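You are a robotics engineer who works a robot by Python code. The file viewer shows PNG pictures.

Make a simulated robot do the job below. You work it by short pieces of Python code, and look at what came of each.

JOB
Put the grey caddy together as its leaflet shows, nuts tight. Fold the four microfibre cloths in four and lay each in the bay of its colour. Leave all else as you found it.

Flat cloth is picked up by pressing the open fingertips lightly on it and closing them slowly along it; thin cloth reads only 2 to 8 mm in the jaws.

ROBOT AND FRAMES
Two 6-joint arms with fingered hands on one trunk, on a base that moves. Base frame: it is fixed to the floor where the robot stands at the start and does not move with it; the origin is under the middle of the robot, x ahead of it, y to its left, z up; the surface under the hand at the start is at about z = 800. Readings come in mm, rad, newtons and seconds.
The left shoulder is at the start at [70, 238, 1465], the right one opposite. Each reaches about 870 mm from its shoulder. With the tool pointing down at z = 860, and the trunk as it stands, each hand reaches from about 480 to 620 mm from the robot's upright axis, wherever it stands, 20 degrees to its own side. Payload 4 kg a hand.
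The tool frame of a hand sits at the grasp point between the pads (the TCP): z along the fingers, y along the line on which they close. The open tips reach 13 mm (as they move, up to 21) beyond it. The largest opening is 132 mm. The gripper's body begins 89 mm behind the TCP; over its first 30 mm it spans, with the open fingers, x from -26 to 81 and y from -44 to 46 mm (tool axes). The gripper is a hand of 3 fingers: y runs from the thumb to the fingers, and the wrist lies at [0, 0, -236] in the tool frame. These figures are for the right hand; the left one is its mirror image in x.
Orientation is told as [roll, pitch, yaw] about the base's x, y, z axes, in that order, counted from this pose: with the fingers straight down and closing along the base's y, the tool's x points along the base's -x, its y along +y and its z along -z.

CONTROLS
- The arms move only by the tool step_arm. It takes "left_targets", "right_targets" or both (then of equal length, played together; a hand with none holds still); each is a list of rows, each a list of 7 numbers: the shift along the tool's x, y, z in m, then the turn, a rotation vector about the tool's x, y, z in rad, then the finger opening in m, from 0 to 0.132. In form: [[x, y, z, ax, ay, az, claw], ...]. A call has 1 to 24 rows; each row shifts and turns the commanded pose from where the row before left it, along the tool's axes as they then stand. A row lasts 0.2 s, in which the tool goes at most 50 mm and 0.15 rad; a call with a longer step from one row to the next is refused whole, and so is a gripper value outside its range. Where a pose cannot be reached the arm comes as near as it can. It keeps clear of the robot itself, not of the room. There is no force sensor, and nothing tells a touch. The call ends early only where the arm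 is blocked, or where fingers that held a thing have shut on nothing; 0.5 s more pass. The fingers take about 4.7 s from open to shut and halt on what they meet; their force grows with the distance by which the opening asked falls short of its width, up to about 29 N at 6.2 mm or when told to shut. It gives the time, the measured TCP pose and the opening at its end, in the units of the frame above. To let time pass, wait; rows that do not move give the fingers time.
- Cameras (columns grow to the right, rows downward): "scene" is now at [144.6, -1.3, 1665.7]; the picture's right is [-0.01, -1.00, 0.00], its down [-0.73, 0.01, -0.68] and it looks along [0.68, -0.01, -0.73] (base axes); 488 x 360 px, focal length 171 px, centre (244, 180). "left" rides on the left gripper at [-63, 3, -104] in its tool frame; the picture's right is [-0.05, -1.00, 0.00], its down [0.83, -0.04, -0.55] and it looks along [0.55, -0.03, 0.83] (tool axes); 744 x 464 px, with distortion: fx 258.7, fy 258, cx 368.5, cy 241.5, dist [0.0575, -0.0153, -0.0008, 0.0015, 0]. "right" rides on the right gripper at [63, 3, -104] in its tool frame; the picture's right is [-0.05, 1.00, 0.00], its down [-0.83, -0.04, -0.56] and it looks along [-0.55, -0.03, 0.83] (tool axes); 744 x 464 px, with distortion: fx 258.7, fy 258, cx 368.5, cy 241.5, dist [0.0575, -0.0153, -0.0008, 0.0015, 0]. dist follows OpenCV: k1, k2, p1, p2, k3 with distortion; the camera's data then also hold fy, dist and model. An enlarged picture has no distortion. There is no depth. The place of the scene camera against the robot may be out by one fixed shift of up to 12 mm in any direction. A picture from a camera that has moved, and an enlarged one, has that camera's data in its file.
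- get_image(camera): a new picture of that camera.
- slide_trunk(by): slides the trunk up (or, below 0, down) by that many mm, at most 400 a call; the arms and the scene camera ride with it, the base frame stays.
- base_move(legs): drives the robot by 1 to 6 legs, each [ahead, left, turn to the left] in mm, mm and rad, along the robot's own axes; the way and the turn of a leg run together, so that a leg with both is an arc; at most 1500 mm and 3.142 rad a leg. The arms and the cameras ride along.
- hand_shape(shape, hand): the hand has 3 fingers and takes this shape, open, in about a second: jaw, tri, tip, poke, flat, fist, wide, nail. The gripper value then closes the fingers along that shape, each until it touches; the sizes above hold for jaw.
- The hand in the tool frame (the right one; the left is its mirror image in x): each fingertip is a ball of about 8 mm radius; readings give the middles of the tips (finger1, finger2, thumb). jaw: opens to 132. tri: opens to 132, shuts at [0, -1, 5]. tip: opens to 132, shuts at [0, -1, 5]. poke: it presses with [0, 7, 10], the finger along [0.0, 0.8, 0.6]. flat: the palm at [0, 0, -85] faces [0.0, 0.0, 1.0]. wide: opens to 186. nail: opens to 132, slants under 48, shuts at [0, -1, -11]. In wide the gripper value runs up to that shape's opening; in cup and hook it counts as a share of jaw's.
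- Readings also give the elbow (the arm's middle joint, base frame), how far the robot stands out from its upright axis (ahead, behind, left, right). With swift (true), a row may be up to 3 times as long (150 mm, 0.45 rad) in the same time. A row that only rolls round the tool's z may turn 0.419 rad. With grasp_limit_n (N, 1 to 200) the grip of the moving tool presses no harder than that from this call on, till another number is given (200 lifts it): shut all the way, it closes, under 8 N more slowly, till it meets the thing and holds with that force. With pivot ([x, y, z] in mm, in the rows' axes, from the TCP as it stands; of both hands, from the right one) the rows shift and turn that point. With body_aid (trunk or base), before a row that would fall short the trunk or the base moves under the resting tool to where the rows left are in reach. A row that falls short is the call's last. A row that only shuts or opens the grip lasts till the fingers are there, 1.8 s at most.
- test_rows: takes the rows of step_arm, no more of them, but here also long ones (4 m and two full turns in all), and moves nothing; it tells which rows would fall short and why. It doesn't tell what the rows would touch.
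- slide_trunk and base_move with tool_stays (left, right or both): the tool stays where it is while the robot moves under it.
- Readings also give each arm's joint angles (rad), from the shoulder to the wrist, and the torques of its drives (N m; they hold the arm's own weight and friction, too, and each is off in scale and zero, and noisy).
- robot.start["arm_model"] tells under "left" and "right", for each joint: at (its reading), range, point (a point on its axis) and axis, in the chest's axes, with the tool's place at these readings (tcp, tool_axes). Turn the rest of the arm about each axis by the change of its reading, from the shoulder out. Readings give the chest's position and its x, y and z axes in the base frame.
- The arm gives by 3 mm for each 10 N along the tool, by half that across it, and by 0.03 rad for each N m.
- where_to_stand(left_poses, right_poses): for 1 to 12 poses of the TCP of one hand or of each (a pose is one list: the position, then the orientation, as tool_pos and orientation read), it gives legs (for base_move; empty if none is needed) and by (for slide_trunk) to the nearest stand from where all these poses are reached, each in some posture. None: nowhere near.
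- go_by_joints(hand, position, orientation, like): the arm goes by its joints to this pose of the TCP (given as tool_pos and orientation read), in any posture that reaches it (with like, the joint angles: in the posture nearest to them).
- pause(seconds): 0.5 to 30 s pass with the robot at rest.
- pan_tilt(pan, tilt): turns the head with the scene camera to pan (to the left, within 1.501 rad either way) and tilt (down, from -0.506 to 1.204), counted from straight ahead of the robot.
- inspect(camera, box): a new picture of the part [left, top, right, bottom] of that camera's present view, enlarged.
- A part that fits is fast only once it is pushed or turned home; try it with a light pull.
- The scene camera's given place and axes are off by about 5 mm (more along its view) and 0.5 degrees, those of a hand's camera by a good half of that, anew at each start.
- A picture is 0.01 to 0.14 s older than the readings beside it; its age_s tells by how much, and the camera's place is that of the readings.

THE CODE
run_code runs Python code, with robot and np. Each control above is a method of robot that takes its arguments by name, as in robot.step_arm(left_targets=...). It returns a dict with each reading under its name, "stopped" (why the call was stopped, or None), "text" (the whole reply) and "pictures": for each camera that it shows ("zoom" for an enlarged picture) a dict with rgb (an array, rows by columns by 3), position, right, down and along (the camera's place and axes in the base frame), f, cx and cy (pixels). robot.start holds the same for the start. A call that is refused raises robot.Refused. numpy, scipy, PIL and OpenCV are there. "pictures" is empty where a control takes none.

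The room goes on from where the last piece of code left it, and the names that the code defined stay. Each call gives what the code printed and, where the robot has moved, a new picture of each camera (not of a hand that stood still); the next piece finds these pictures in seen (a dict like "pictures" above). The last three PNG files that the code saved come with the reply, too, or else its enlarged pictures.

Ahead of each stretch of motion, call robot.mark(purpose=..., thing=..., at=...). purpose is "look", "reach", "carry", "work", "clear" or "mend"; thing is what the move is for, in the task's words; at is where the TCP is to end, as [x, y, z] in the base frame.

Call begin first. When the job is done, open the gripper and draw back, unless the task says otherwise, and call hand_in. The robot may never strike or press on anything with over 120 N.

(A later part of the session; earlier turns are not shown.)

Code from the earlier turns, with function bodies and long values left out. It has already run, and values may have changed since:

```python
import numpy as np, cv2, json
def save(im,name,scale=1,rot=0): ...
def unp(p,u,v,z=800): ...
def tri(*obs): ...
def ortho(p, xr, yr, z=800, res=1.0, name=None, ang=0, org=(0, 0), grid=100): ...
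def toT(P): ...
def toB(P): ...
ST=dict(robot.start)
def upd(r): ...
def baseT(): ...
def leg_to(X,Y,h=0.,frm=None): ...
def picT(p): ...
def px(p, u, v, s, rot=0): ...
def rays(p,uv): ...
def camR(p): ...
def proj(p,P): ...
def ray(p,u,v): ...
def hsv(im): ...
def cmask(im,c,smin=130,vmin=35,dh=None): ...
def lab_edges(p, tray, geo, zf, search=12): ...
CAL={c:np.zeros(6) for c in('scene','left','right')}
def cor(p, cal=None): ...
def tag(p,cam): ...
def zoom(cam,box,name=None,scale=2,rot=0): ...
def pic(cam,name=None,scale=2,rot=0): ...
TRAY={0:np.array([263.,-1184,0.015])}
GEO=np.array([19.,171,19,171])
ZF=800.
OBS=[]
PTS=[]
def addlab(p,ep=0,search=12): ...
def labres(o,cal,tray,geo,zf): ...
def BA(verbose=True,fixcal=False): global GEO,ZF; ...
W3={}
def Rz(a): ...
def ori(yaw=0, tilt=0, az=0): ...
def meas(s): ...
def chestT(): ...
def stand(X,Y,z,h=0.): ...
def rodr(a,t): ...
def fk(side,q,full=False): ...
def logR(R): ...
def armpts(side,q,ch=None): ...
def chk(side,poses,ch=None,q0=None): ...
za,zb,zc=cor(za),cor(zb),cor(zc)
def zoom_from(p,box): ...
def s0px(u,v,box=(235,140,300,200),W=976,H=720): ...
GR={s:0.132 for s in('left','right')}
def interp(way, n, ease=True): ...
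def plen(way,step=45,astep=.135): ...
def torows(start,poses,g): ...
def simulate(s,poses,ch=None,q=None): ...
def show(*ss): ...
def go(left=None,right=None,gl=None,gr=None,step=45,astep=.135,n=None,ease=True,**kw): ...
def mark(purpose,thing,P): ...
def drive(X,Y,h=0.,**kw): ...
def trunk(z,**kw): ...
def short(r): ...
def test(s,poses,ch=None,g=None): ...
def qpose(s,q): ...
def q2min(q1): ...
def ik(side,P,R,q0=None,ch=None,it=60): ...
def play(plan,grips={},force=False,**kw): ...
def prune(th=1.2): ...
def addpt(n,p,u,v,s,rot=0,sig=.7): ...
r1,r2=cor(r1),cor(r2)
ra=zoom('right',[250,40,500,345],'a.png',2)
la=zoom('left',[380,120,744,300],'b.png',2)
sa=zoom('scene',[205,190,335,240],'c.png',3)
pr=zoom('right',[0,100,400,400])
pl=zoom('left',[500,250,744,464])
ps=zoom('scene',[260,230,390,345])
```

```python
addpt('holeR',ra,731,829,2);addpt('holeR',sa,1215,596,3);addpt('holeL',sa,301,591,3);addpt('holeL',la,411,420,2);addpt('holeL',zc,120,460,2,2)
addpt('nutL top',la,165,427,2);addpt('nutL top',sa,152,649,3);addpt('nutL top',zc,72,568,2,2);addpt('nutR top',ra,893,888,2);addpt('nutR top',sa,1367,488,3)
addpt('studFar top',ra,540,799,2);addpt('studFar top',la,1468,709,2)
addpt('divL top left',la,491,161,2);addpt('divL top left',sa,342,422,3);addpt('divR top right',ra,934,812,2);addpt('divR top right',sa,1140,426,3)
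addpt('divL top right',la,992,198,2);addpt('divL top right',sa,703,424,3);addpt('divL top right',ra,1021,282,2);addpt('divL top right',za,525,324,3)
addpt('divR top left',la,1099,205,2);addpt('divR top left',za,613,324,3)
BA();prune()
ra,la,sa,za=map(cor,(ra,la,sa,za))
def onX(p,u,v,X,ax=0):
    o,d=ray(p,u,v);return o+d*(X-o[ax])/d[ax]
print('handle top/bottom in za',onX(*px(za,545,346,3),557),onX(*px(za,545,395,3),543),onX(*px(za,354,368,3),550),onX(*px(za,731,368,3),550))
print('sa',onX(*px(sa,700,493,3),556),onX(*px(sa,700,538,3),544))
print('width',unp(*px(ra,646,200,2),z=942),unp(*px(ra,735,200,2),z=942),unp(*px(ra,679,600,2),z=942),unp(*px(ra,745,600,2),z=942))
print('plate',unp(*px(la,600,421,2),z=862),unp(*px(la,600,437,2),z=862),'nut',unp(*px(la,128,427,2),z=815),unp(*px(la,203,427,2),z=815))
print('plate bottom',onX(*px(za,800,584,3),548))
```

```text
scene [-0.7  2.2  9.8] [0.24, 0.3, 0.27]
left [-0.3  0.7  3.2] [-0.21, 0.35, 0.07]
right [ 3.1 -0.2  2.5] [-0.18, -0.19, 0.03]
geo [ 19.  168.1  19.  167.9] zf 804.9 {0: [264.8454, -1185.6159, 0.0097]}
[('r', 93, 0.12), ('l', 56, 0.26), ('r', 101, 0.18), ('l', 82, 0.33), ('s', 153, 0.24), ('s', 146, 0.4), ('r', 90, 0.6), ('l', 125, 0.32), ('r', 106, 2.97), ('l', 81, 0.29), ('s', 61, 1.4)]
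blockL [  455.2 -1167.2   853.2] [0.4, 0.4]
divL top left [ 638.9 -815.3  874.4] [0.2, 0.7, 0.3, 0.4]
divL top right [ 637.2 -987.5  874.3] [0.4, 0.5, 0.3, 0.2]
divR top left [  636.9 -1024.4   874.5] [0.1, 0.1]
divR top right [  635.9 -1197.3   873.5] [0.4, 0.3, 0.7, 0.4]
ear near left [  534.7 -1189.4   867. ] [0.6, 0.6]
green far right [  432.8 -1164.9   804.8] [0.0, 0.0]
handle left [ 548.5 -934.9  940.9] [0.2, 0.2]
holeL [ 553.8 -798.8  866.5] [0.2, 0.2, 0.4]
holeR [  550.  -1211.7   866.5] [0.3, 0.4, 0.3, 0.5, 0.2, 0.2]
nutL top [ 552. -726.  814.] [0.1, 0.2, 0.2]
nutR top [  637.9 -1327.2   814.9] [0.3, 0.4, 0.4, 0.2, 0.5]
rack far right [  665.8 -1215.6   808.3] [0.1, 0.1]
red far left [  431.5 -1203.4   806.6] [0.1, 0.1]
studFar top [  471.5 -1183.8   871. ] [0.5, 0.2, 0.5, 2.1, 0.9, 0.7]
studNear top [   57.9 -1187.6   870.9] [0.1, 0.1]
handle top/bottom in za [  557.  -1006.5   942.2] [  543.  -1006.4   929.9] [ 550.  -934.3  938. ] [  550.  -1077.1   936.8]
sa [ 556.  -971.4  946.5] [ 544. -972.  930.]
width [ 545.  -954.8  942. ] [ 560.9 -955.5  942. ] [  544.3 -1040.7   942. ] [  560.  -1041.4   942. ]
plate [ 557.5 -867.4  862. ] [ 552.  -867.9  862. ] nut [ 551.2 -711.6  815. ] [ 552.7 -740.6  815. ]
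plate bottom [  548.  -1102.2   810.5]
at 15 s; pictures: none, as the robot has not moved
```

```python
def tips(s):
    P,R=meas(s);return P+np.array(ST[s+'_fingertips'])@R.T
def grip(left=None,right=None,n=1,**kw):
    a={}
    for s,g in(('left',left),('right',right)):
        if g is not None: GR[s]=g/1000;a[s+'_targets']=[[0,0,0,0,0,0,g/1000]]*n
    return upd(robot.step_arm(**a,**kw))
print(ST['right_fingertips'])
mark('reach','handle divider',(552.5,-1005.3,942))
go(right=[((552.8,-1005.3,975),ori(-90.5)),((552.8,-1005.3,942),ori(-90.5))],gr=36,step=20)
show('right');print(tips('right'))
grip(right=0)
show('right');print(tips('right'));print(ST['right_joint torques'])
```

```text
[[12.1, 38.1, 5.3], [-12.2, 38.2, 5.1], [0.8, -39.7, 4.2]]
right [  552.6 -1006.1   942.1] rpy [ -0.1  -0.3 -90.4] grip 32.3 q [0.54, -0.18, 1.03, -0.16, -1.57, 0.1]
[[  572.9  -994.6   939.1]
 [  573.2 -1018.5   938.8]
 [  533.5 -1006.5   941.3]]
right [  552.7 -1005.9   942.4] rpy [  0.   -0.2 -90.4] grip 12.4 q [0.53, -0.18, 1.03, -0.16, -1.57, 0.1]
[[  566.7  -993.3   937.3]
 [  567.6 -1017.5   937.4]
 [  539.9 -1005.7   939.7]]
[13.0, -2.44, -0.54, 6.17, 0.0, -0.12, -0.04]
at 19 s; pictures: scene, right
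```

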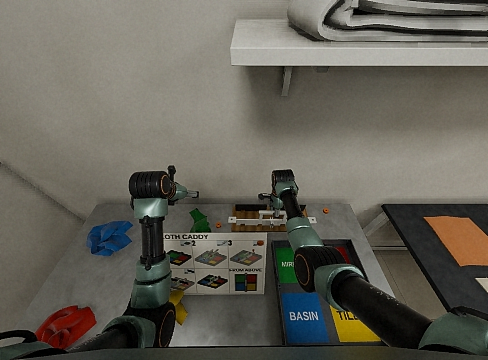

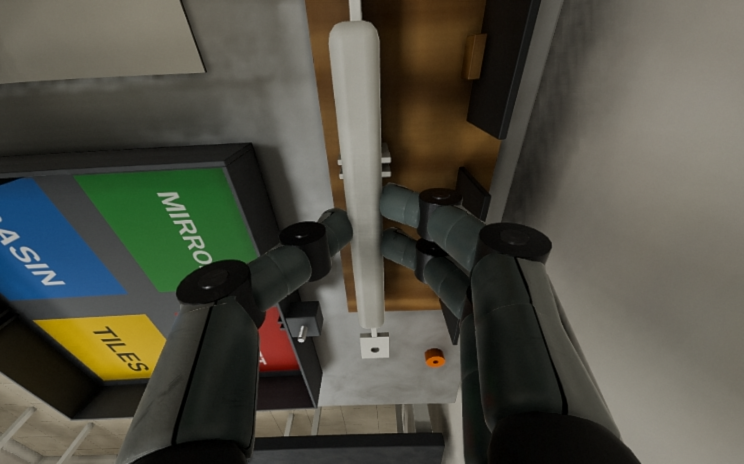

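```python
print(addlab(zoom('right',[0,140,320,420])))
way=[((552.7,-1005.7,975),ori(-90.5)),((550,-1015,1015),ori(-90)),((535,-1185,1018),ori(-72)),((465,-1180,1018),ori(-35)),((428,-1110,1018),ori(0.55))]
ps=interp([meas('right')]+[(np.array(P,float),R) for P,R in way],20)
w,m,qs=simulate('right',ps);print(w,m)
for P,R in ps[::2]: print(P,(P+228*R[:,0]).round(),(P-228*R[:,0]).round())
mark('carry','handle divider',(265,-1185.6,1018))
go(right=way,step=35,astep=.12)
show('right')
```

```text
93
0.01903949560729377 0.016972096423554683
[  552.7 -1005.8   965. ] [ 555. -778.  965.] [  551. -1234.   965.]
[  548.4 -1033.2  1015.3] [ 541. -805. 1015.] [  556. -1261.  1015.]
[  542.3 -1102.3  1016.5] [ 506. -877. 1017.] [  579. -1327.  1017.]
[  536.2 -1171.5  1017.8] [ 471. -953. 1018.] [  601. -1390.  1018.]
[  516.8 -1183.7  1018. ] [ 411. -982. 1018.] [  622. -1386.  1018.]
[  494.3 -1182.1  1018. ] [  349. -1006.  1018.] [  639. -1358.  1018.]
[  471.7 -1180.5  1018. ] [  293. -1038.  1018.] [  650. -1323.  1018.]
[  456.3 -1163.5  1018. ] [  252. -1061.  1018.] [  660. -1266.  1018.]
[  443.8 -1140.   1018. ] [  223. -1082.  1018.] [  664. -1198.  1018.]
[  431.4 -1116.5  1018. ] [  204. -1106.  1018.] [  659. -1127.  1018.]
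right [  427.8 -1109.7  1017.4] rpy [0.5 0.1 0.1] grip 12.4 q [0.14, 0.06, 1.85, 0.07, -1.99, -1.55]
at 24 s; pictures: scene, right, 064_zoom.png
```

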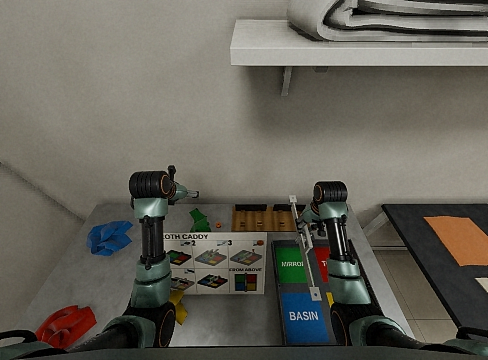

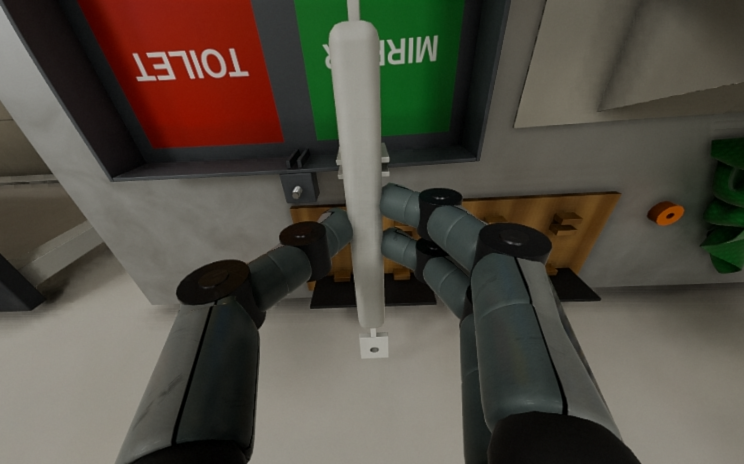

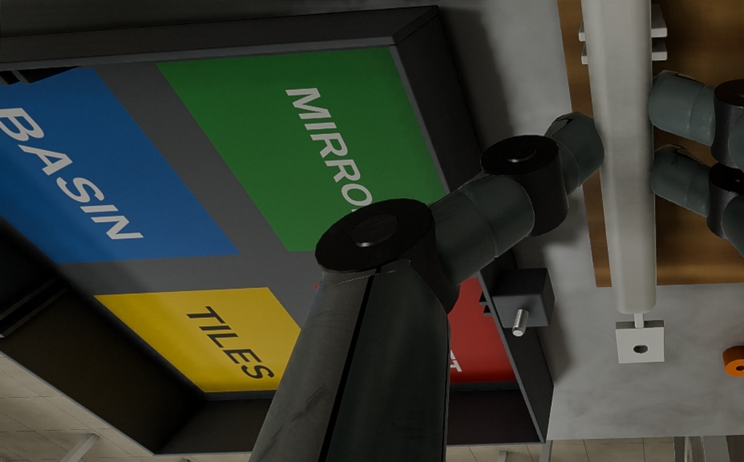

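```python
print(addlab(zoom('right',[60,0,500,200])))
P,R=meas('right');b=baseT()
mark('carry','handle divider',(265,-1185.6,1018))
drive(b[0]+265-P[0],b[1]-1185.6-P[1],b[2]);show('right')
sa=zoom('scene',[240,180,370,330],'a.png',3)
ra=zoom('right',[310,240,440,380],'b.png',1.5)
print(addlab(zoom('right',[0,0,744,300])),addlab(sa))
```

```text
47
base [-185.518, -937.375, 0.004]
right [  264.4 -1188.5  1017.5] rpy [0.5 0.  0.1] grip 12.4 q [0.14, 0.06, 1.85, 0.07, -1.99, -1.55]
80 100
at 26 s; pictures: scene, right, left, a.png, b.png
```

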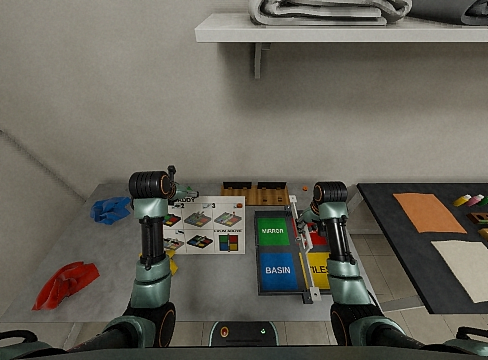

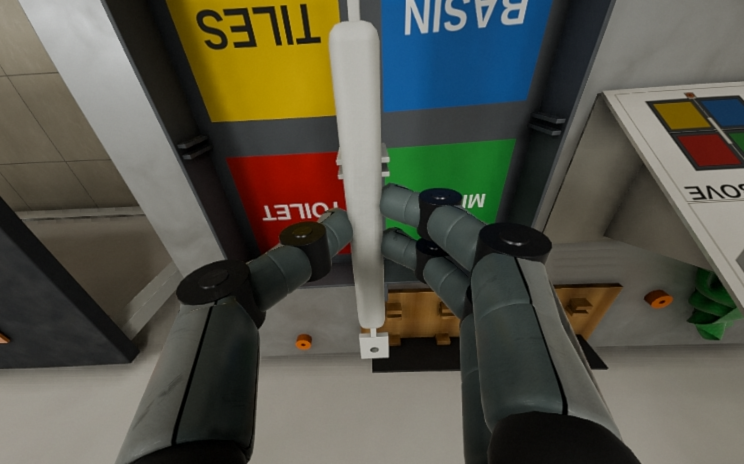

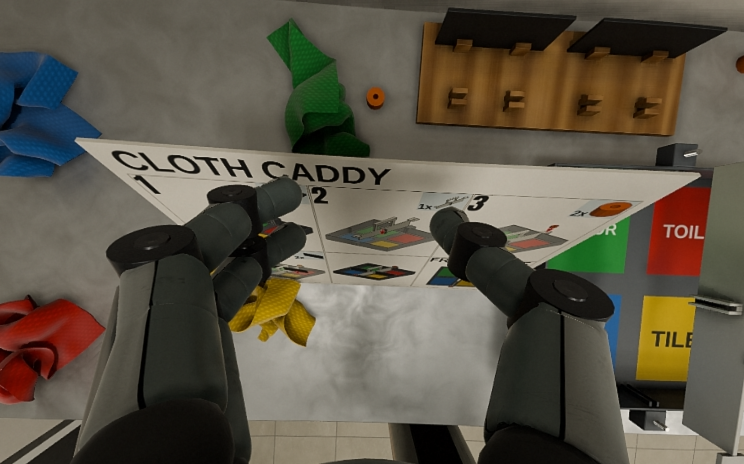

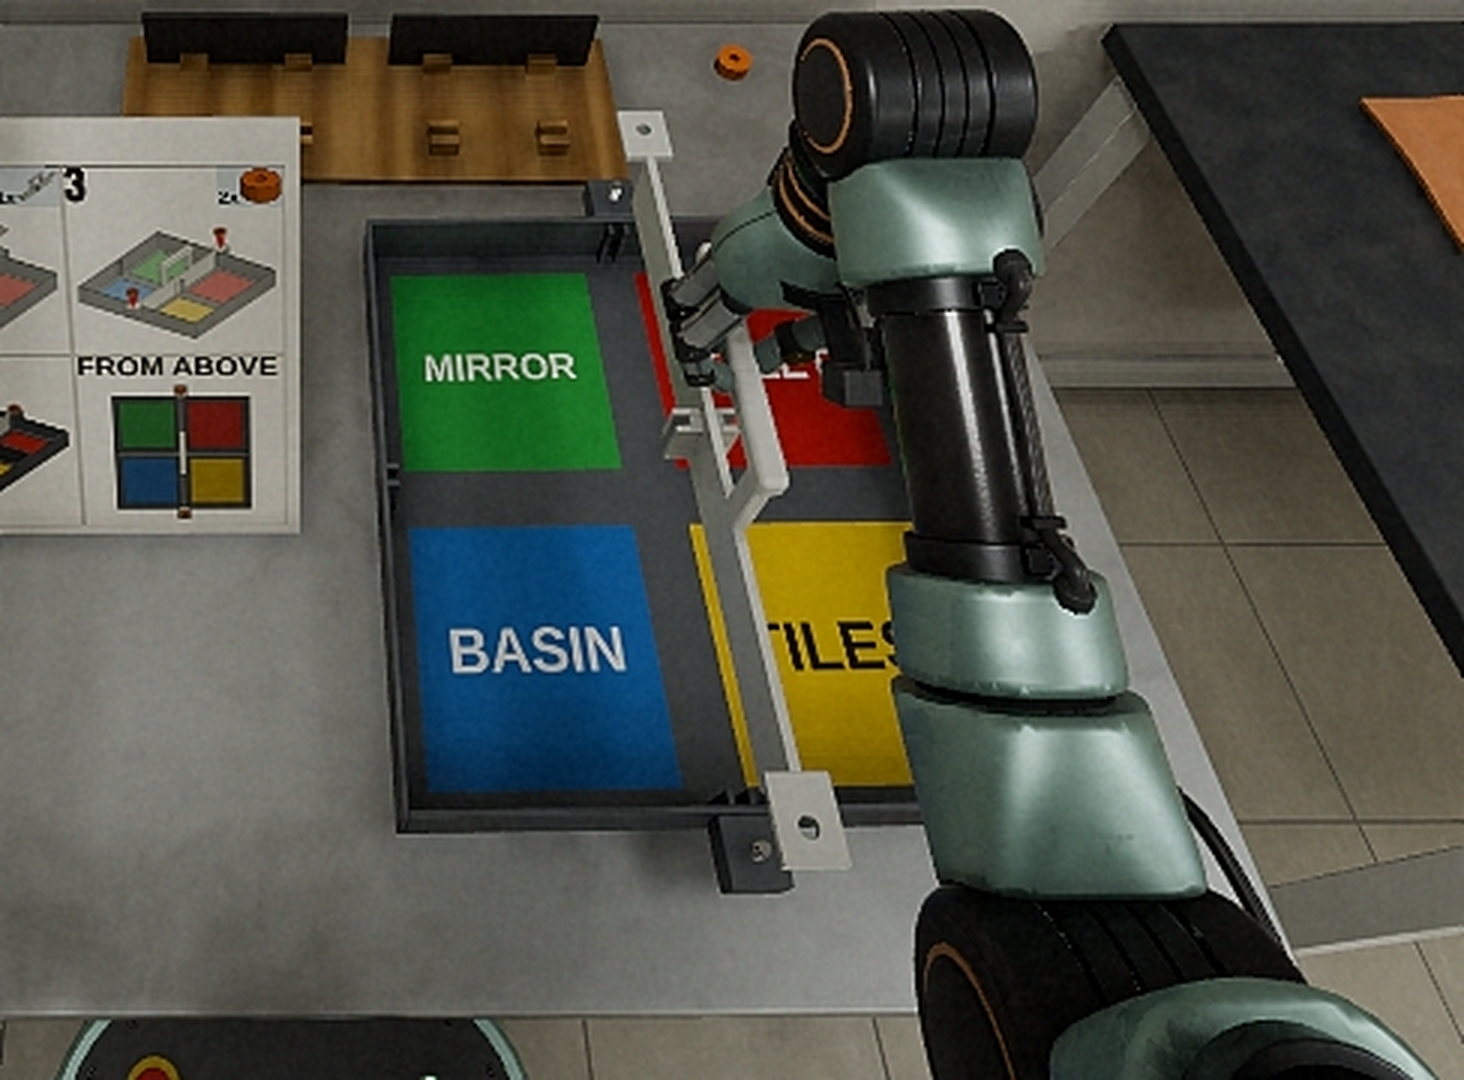

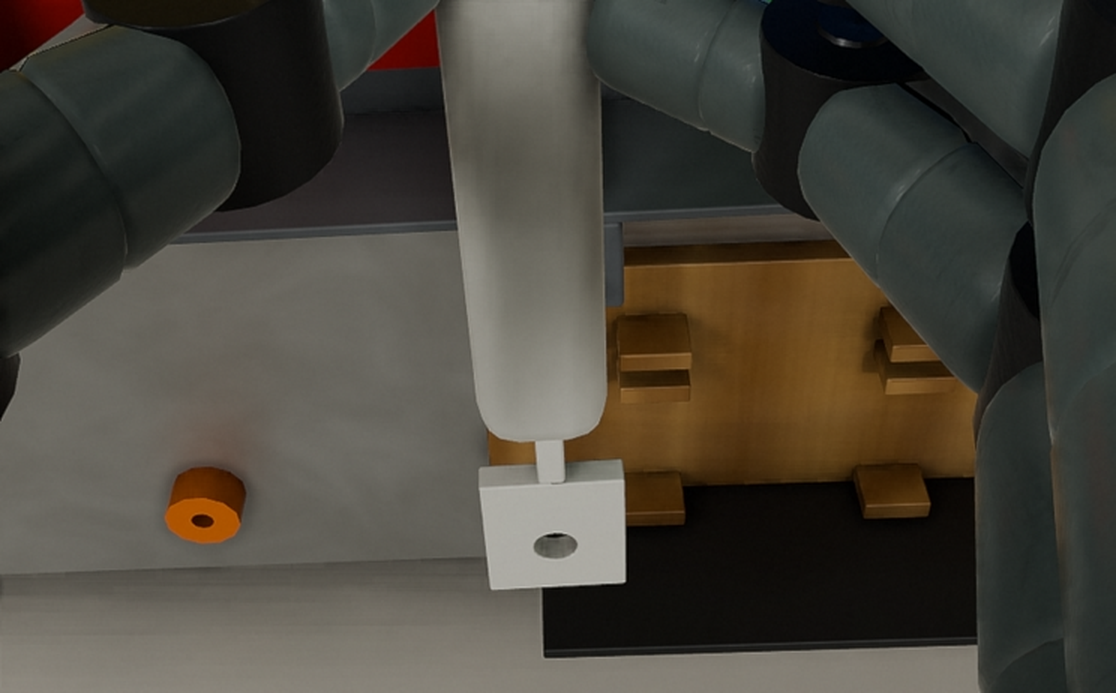

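```python
s1=zoom('scene',[275,185,325,222],'a.png',2);s2=zoom('scene',[285,275,335,312],'b.png',2);l1=zoom('left',[600,340,744,450],'c.png',1.5)
```

```text
at 26 s; pictures: a.png, b.png, c.png
```

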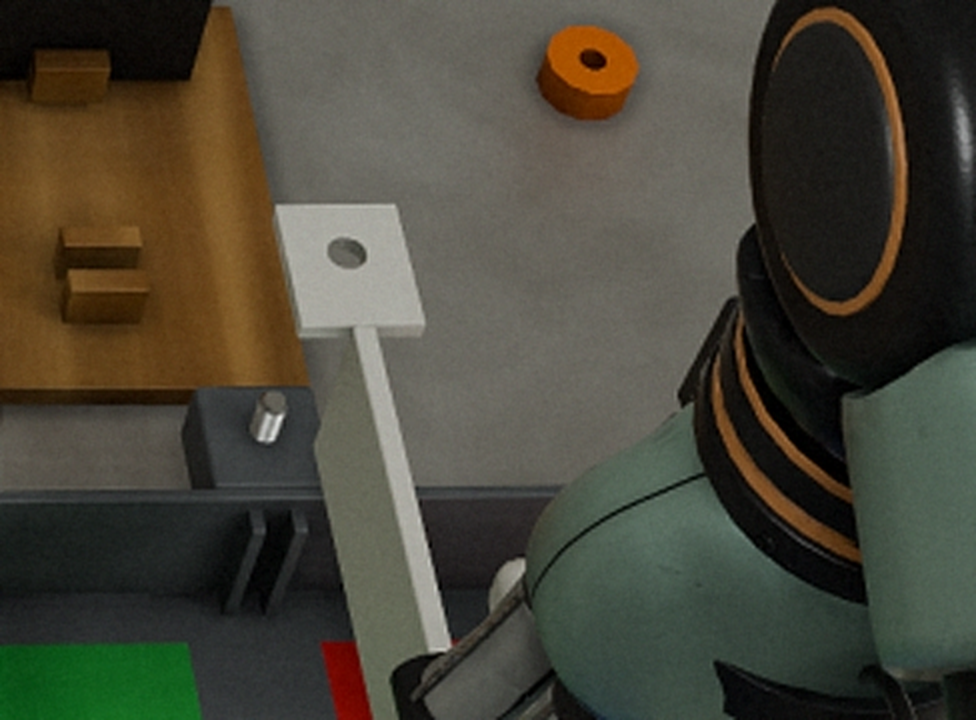

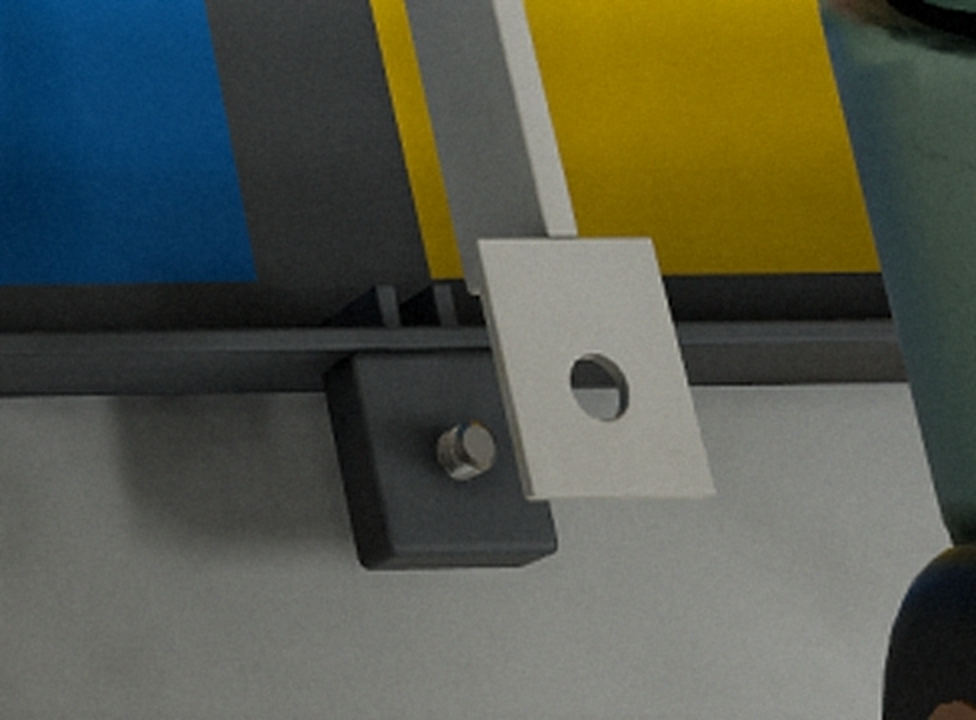

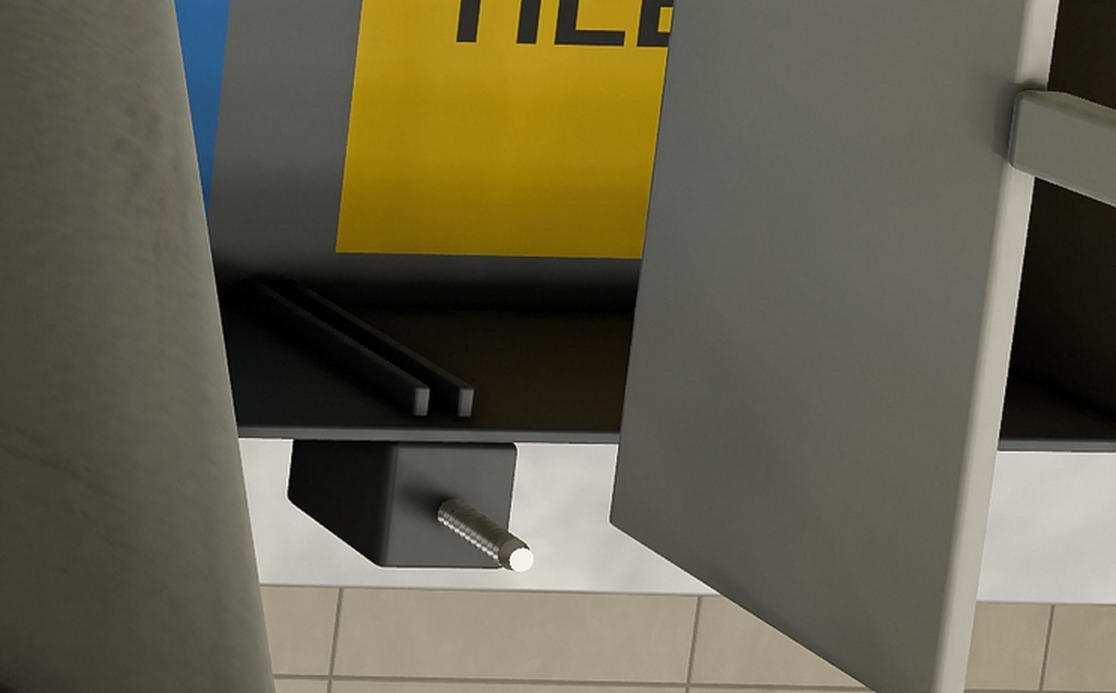

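```python
addpt('studNear top',l1,521,559,1.5);addpt('studNear top',s2,477,448,2);addpt('studFar top',s1,273,403,2);addpt('nutR top',s1,593,59,2);addpt('nutR top',ra,203,521,1.5)
BA(False);prune(1.5);BA(False)
for c in CAL: print(c,CAL[c][:3],np.round(np.degrees(CAL[c][3:]),2).tolist())
print([(o['p']['cam'][0],len(o['e']),round(float(np.sqrt(np.mean(labres(o,CAL,TRAY[o['ep']],GEO,ZF)**2))),2)) for o in OBS],TRAY,ZF)
s1,s2,l1,ra=map(cor,(s1,s2,l1,ra))
print('studs',W3['studFar top'],W3['studNear top'],'in this view',unp(*px(s1,273,403,2),z=871),unp(*px(s2,477,448,2),z=871))
print('far hole',tri(px(s1,347,253,2),px(ra,555,546,1.5)),unp(*px(s1,347,253,2),z=941.6),unp(*px(ra,555,546,1.5),z=941.6),'near hole',unp(*px(s2,600,387,2),z=941.6))
print('near bottom corner',tri(px(l1,611,521,1.5),px(s2,468,292,2)))
print('ribs',tri(px(l1,421,401,1.5),px(s2,388,306,2)),tri(px(l1,465,402,1.5),px(s2,445,305,2)))
print('far bottom corner',onX(*px(s1,316,442,2),448.5))
show('right')
```

```text
scene [-1.5  3.2  9.6] [0.3, 0.33, 0.24]
left [-0.8  1.   3.1] [-0.18, 0.35, 0.05]
right [ 2.3 -0.4  2.4] [-0.18, -0.12, 0.07]
[('r', 93, 0.2), ('l', 56, 0.25), ('r', 101, 0.17), ('l', 82, 0.28), ('s', 153, 0.21), ('s', 146, 0.45), ('r', 87, 0.13), ('l', 124, 0.24), ('r', 84, 0.34), ('l', 81, 0.23), ('s', 60, 0.26), ('r', 77, 0.3), ('r', 47, 0.37), ('r', 75, 0.17), ('s', 96, 0.32)] {0: array([  264.9, -1185.5,     0. ])} 804.467113829058
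studs [  471.3 -1183.6   870.7] [   57.6 -1187.4   870.5] in this view [  470.5 -1183.1   871. ] [   57.1 -1187.2   871. ]
far hole (array([  470.8, -1188.7,   941.5]), [0.0, 0.0]) [  470.8 -1188.7   941.6] [  470.8 -1188.8   941.6] near hole [   57.4 -1189.1   941.6]
near bottom corner (array([   80.6, -1186.9,   887.2]), [0.1, 0.1])
ribs (array([   83.8, -1181.8,   850.1]), [0.0, 0.0]) (array([   83.9, -1193.5,   850.1]), [0.1, 0.1])
far bottom corner [  448.5 -1187.9   885.6]
right [  264.4 -1188.5  1017.5] rpy [0.5 0.  0.1] grip 12.4 q [0.14, 0.06, 1.85, 0.07, -1.99, -1.55]
at 26 s; pictures: none, as the robot has not moved
```

```python
mark('carry','handle divider',(264.3,-1184.2,986))
go(right=[((264.3,-1184.2,986),ori(0.61))],step=15)
show('right')
s1=zoom('scene',[275,190,325,227],'a.png',2);s2=zoom('scene',[282,272,332,309],'b.png',2);l1=zoom('left',[600,350,744,460],'c.png',1.5)
```

```text
right [  266.1 -1182.9   985.2] rpy [0.  0.3 0.6] grip 12.4 q [0.12, 0.03, 1.78, 0.03, -1.9, -1.57]
at 27 s; pictures: scene, right, a.png, b.png, c.png
```

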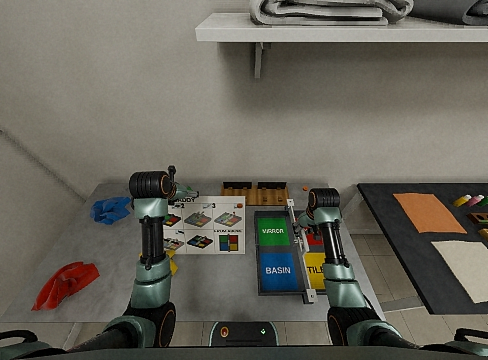

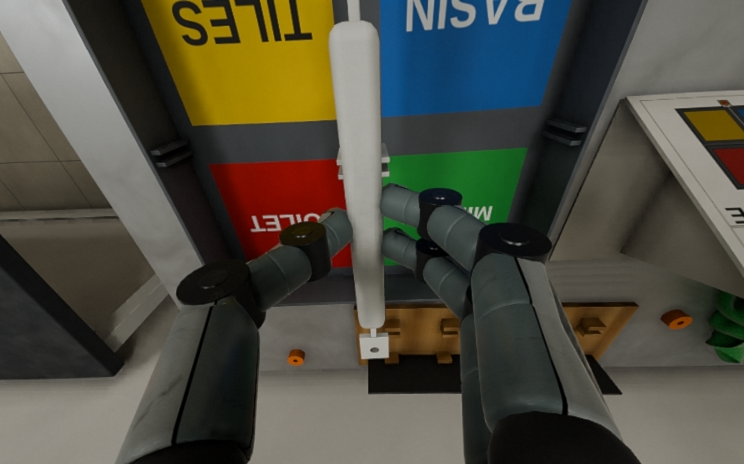

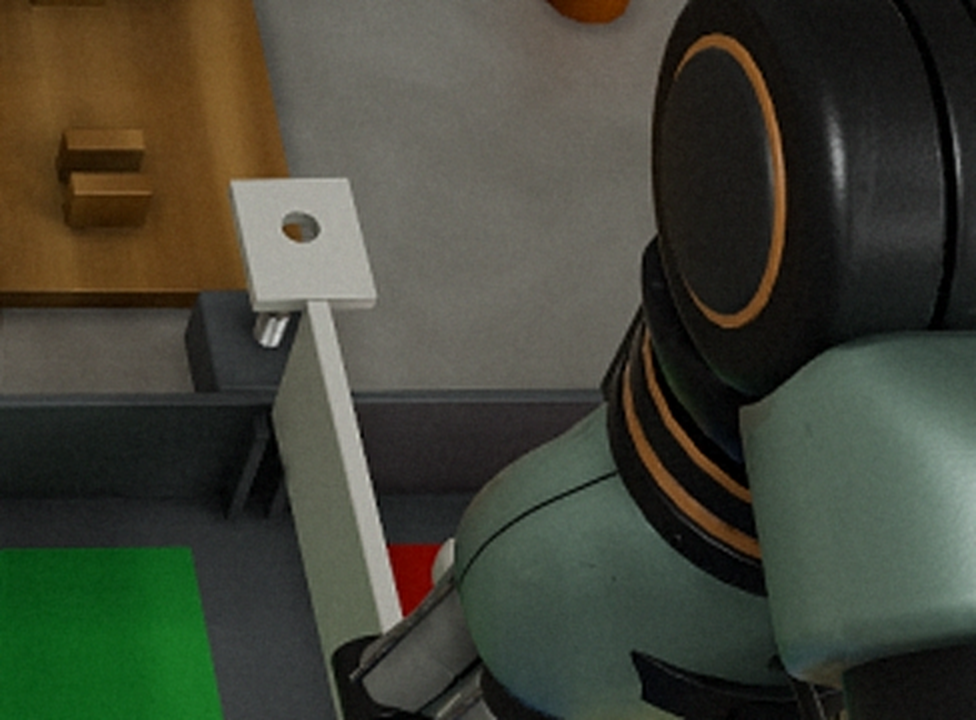

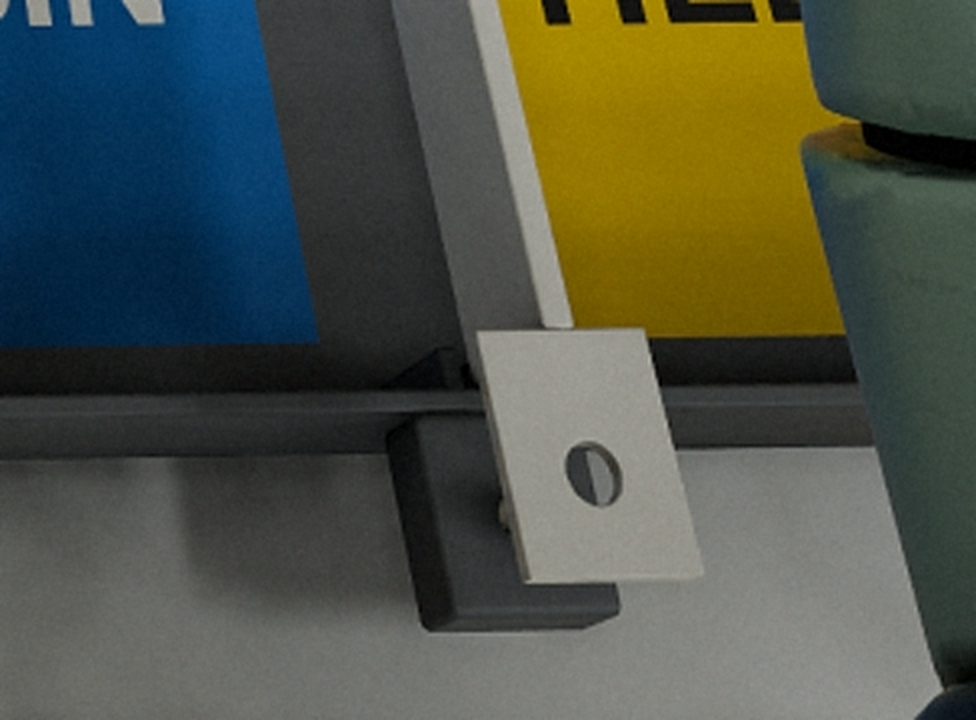

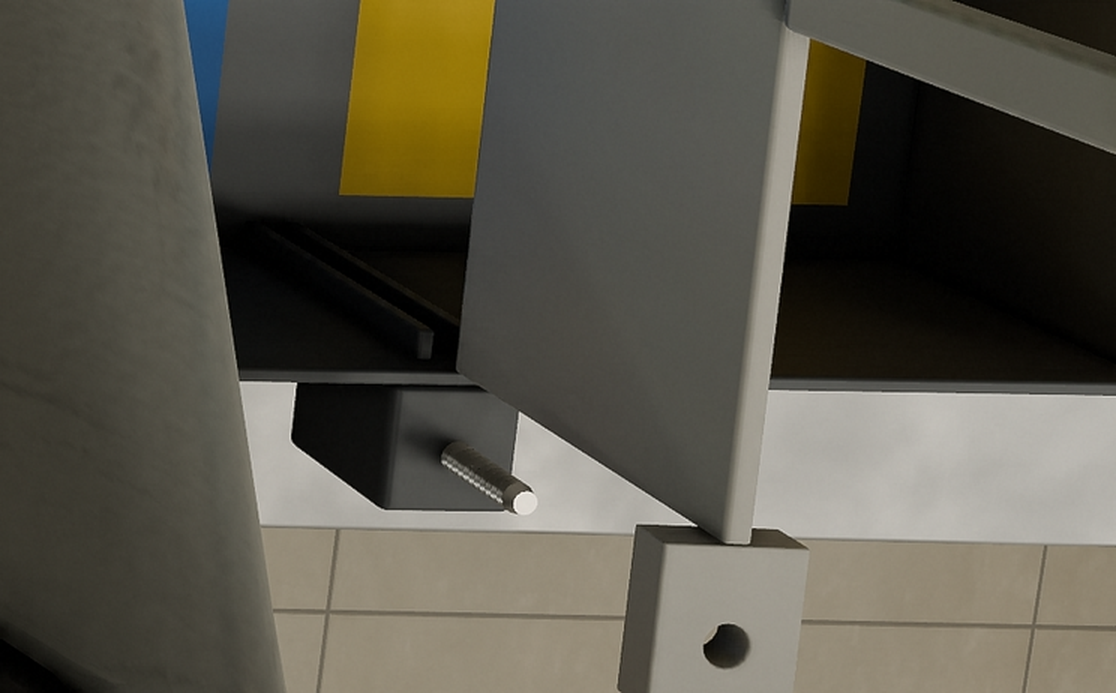

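```python
ra=zoom('right',[310,240,440,380])
print('far',tri(px(s1,300,227,2),px(ra,555,546,1.5)),'near',tri(px(s2,594,473,2),px(l1,727,646,1.5)))
print('bottom near',onX(*px(l1,457,371,1.5),855.5,2),onX(*px(s1,273,413,2),853,2))
```

```text
far (array([  472.1, -1182. ,   908.2]), [0.1, 0.1]) near (array([   58.6, -1185.2,   912.2]), [0.1, 0.1])
bottom near [   80.9 -1184.7   855.5] [  448.  -1181.3   853. ]
at 27 s; pictures: 082_zoom.png
```

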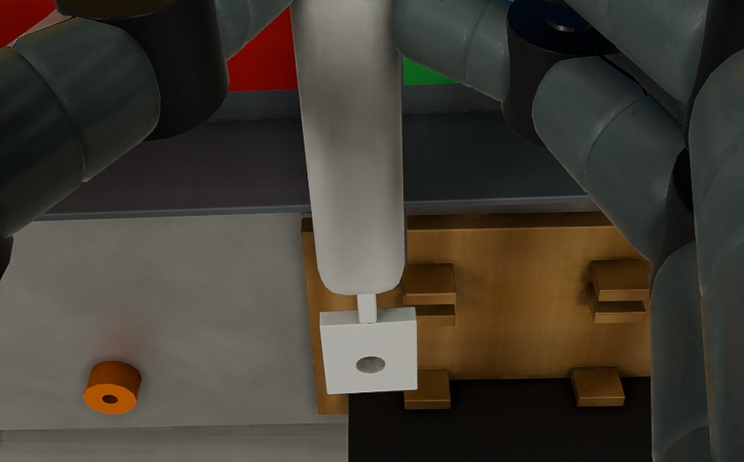

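```python
go(right=[((264.8,-1184.3,982),ori(0.65)),((264.6,-1184.4,958),ori(0.65))],step=8,ease=False)
show('right');print(ST['right_joint torques'])
s1=zoom('scene',[275,193,325,230],'a.png',2);s2=zoom('scene',[282,272,332,309],'b.png',2);l1=zoom('left',[600,350,744,460],'c.png',1.5)
ra=zoom('right',[310,240,440,380])
```

```text
right [  264.4 -1184.8   958.5] rpy [-0.  -0.2  0.6] grip 12.4 q [0.09, 0.03, 1.72, 0.03, -1.81, -1.57]
[7.9, 0.33, -0.43, 5.97, -0.04, 0.03, 0.01]
at 28 s; pictures: scene, right, a.png, b.png, c.png
```

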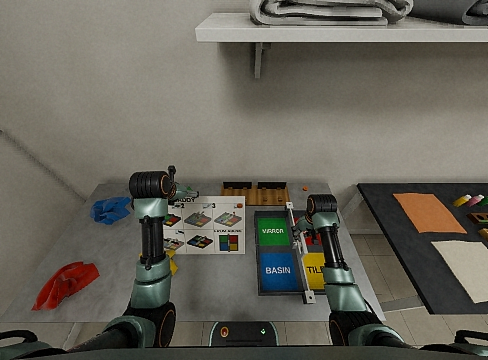

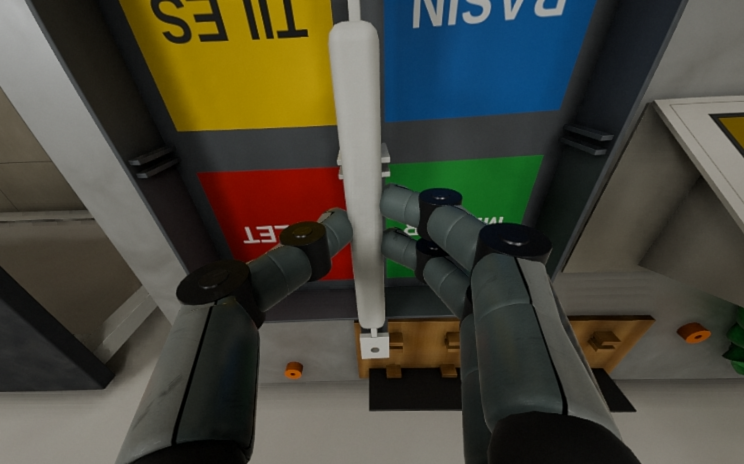

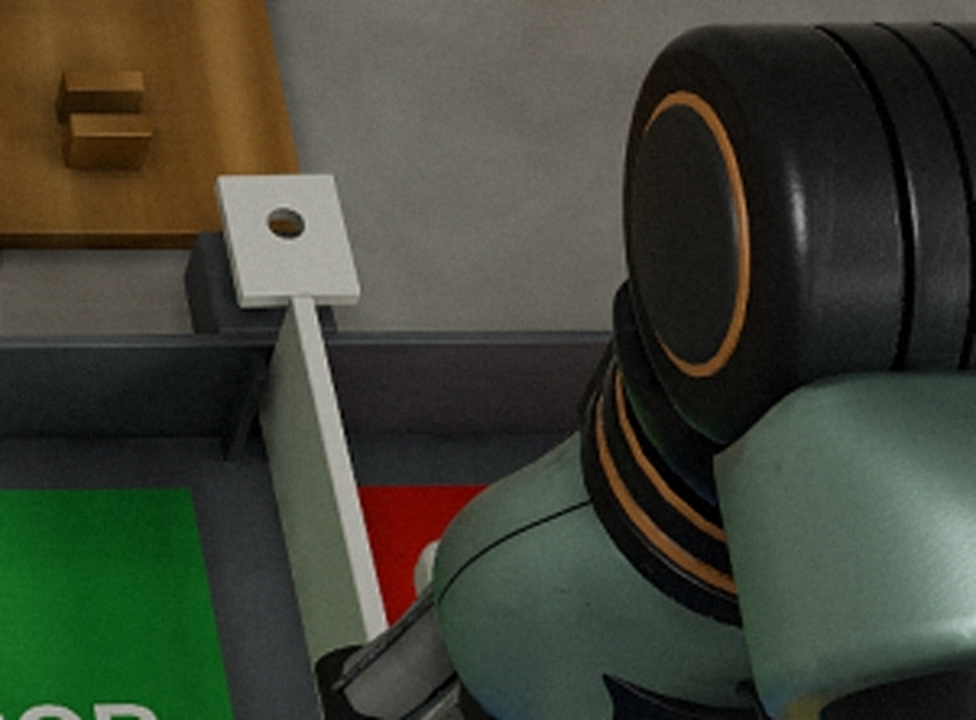

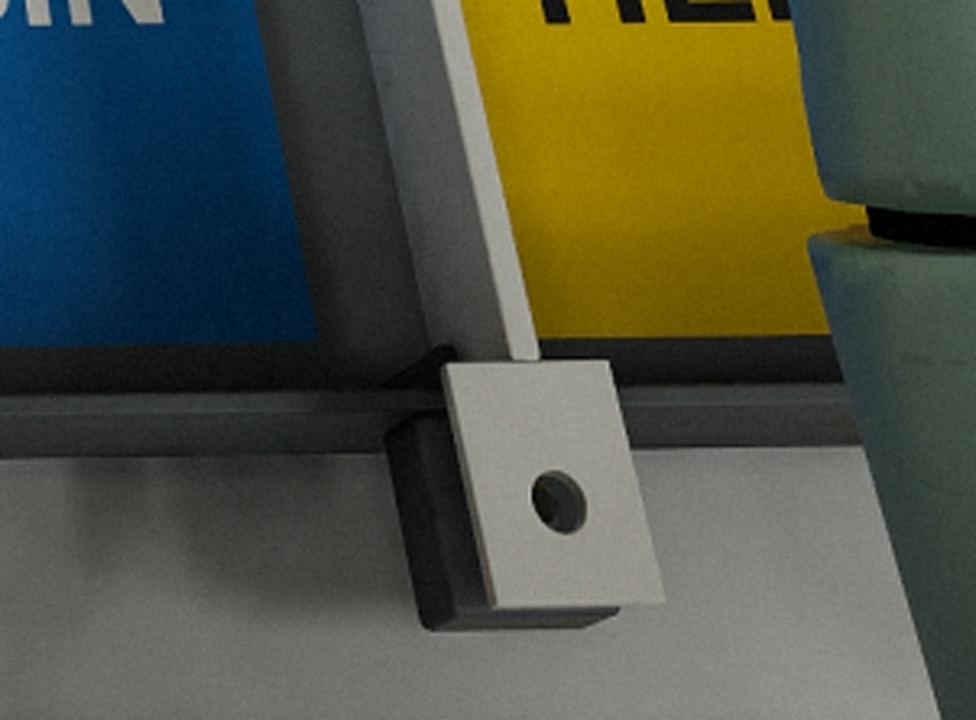

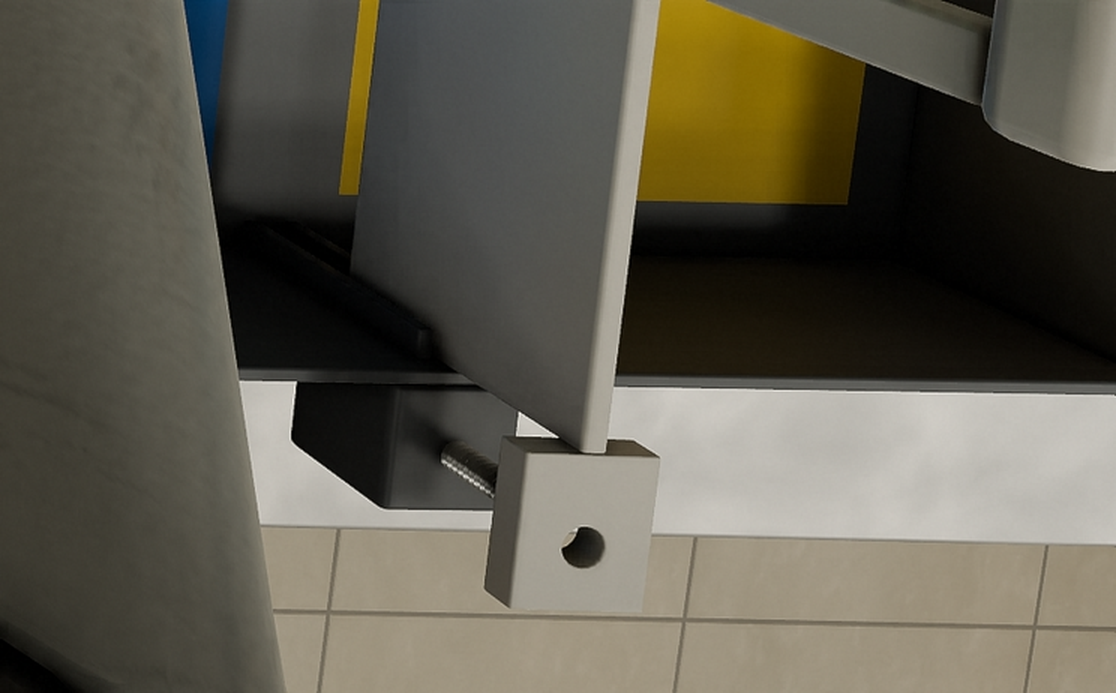

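```python
hf=tri(px(s1,286,223,2),px(ra,555,546,1.5));hn=tri(px(s2,559,502,2),px(l1,583,547,1.5));print(hf,hn)
e=(np.array([470.9,-1183.3])+np.array([57.5,-1187.3])-hf[0][:2]-hn[0][:2])/2;print(e)
if np.abs(e).max()<1.5:
    P,R=meas('right');P=P+np.r_[e,0]
    mark('work','handle divider onto the studs',(P[0],P[1],935))
    go(right=[((P[0],P[1],954),R),((P[0],P[1],936.5),R)],step=5,ease=False)
    show('right');print(ST['right_joint torques'])
    s1=zoom('scene',[275,195,325,232],'a.png',2);s2=zoom('scene',[282,272,332,309],'b.png',2);l1=zoom('left',[600,350,744,460],'c.png',1.5)
```

```text
(array([  471.3, -1183.5,   883.1]), [0.3, 0.3]) (array([   57.3, -1187. ,   883.6]), [0.1, 0.1])
[-0.1 -0. ]
right [  264.  -1184.9   936.4] rpy [-0.  -0.2  0.6] grip 12.4 q [0.08, 0.03, 1.66, 0.03, -1.74, -1.57]
[7.07, 0.85, -0.49, 6.05, 0.14, 0.02, 0.03]
at 29 s; pictures: scene, right, a.png, b.png, c.png
```

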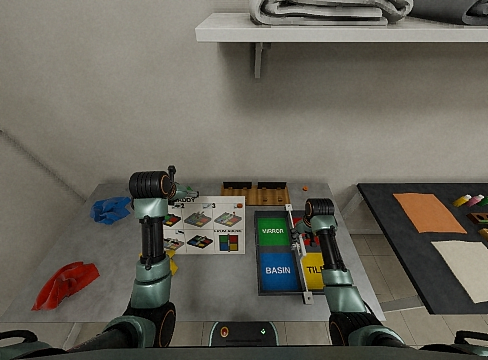

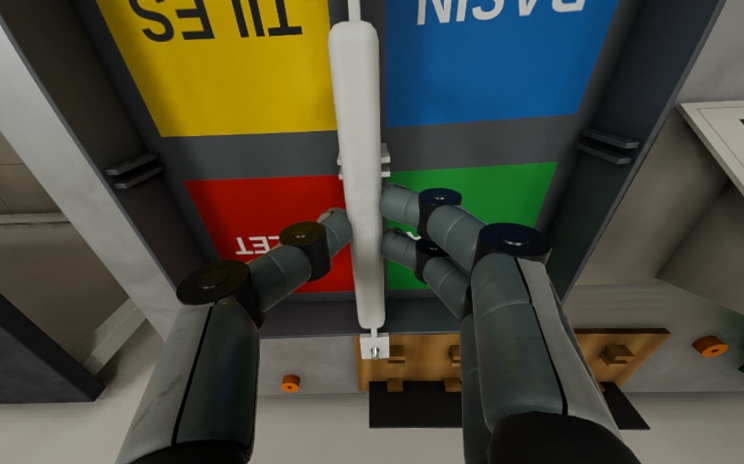

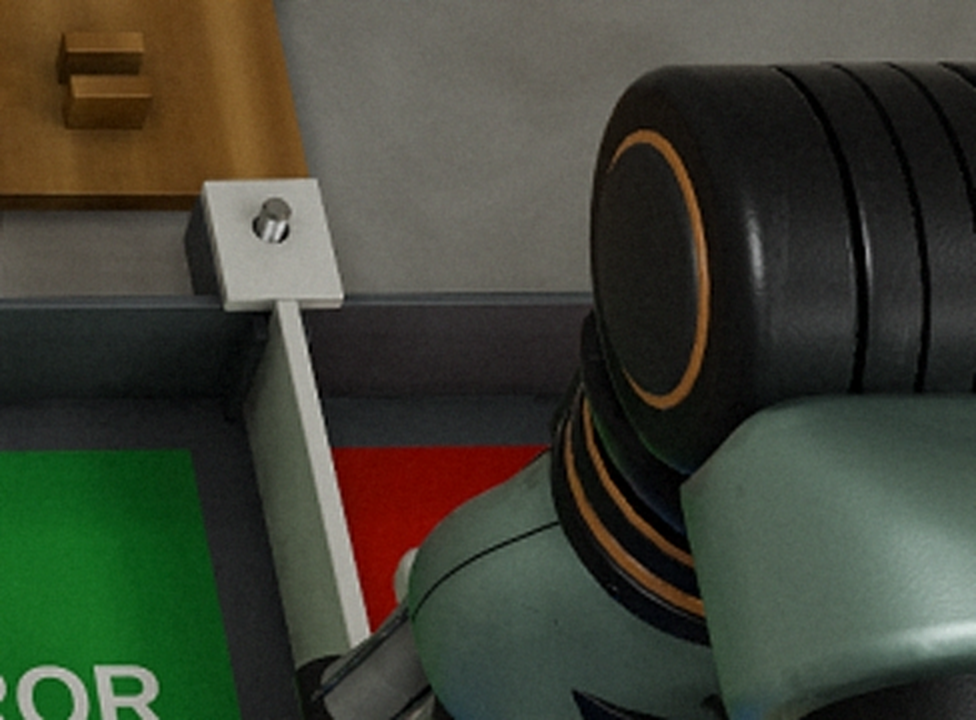

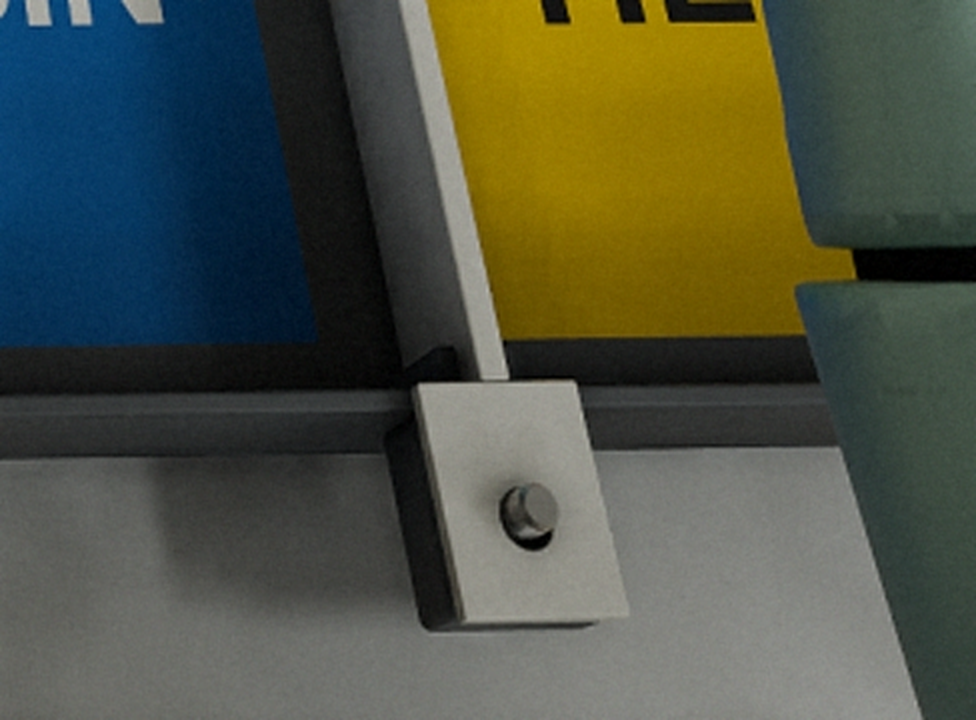

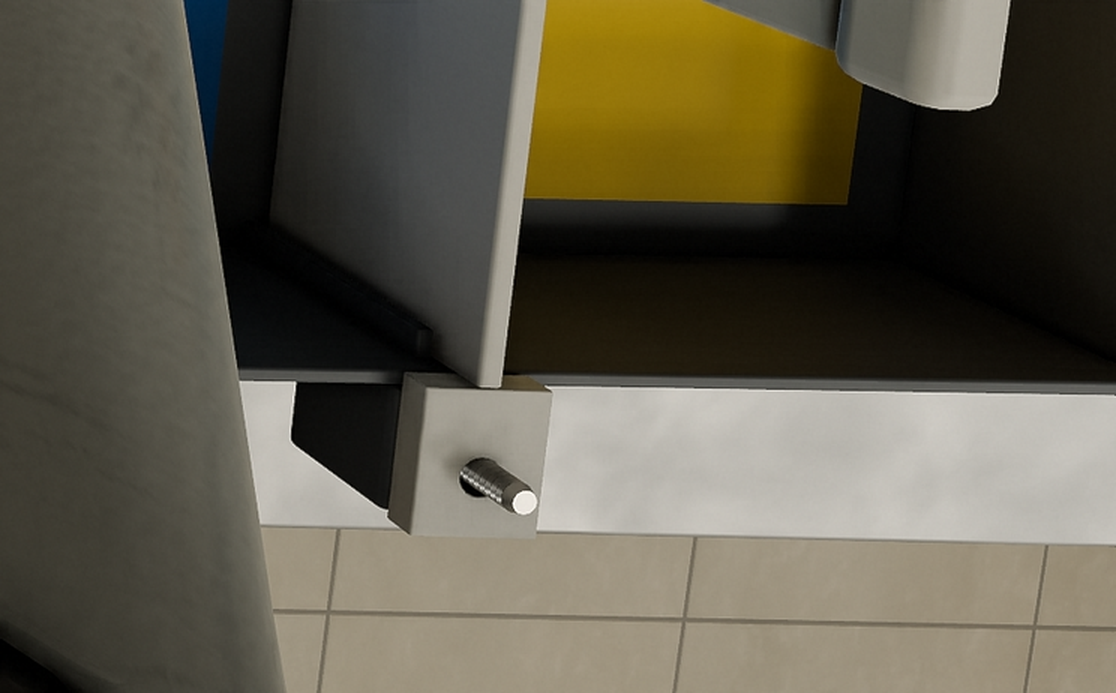

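```python
P,R=meas('right')
go(right=[((P[0]+.4,P[1],932.5),R)],step=2,ease=False)
show('right');print(ST['right_joint torques'])
s2=zoom('scene',[282,272,332,309]);l1=zoom('left',[600,350,744,460],'c.png',1.5);s1=zoom('scene',[275,195,325,232],'a.png',2)
```

```text
right [  264.2 -1184.7   935.6] rpy [-0.1 -0.3  0.6] grip 12.6 q [0.09, 0.03, 1.66, 0.03, -1.74, -1.58]
[5.95, -0.14, -0.38, 3.93, 0.42, 0.06, 0.01]
at 30 s; pictures: scene, c.png, a.png
```

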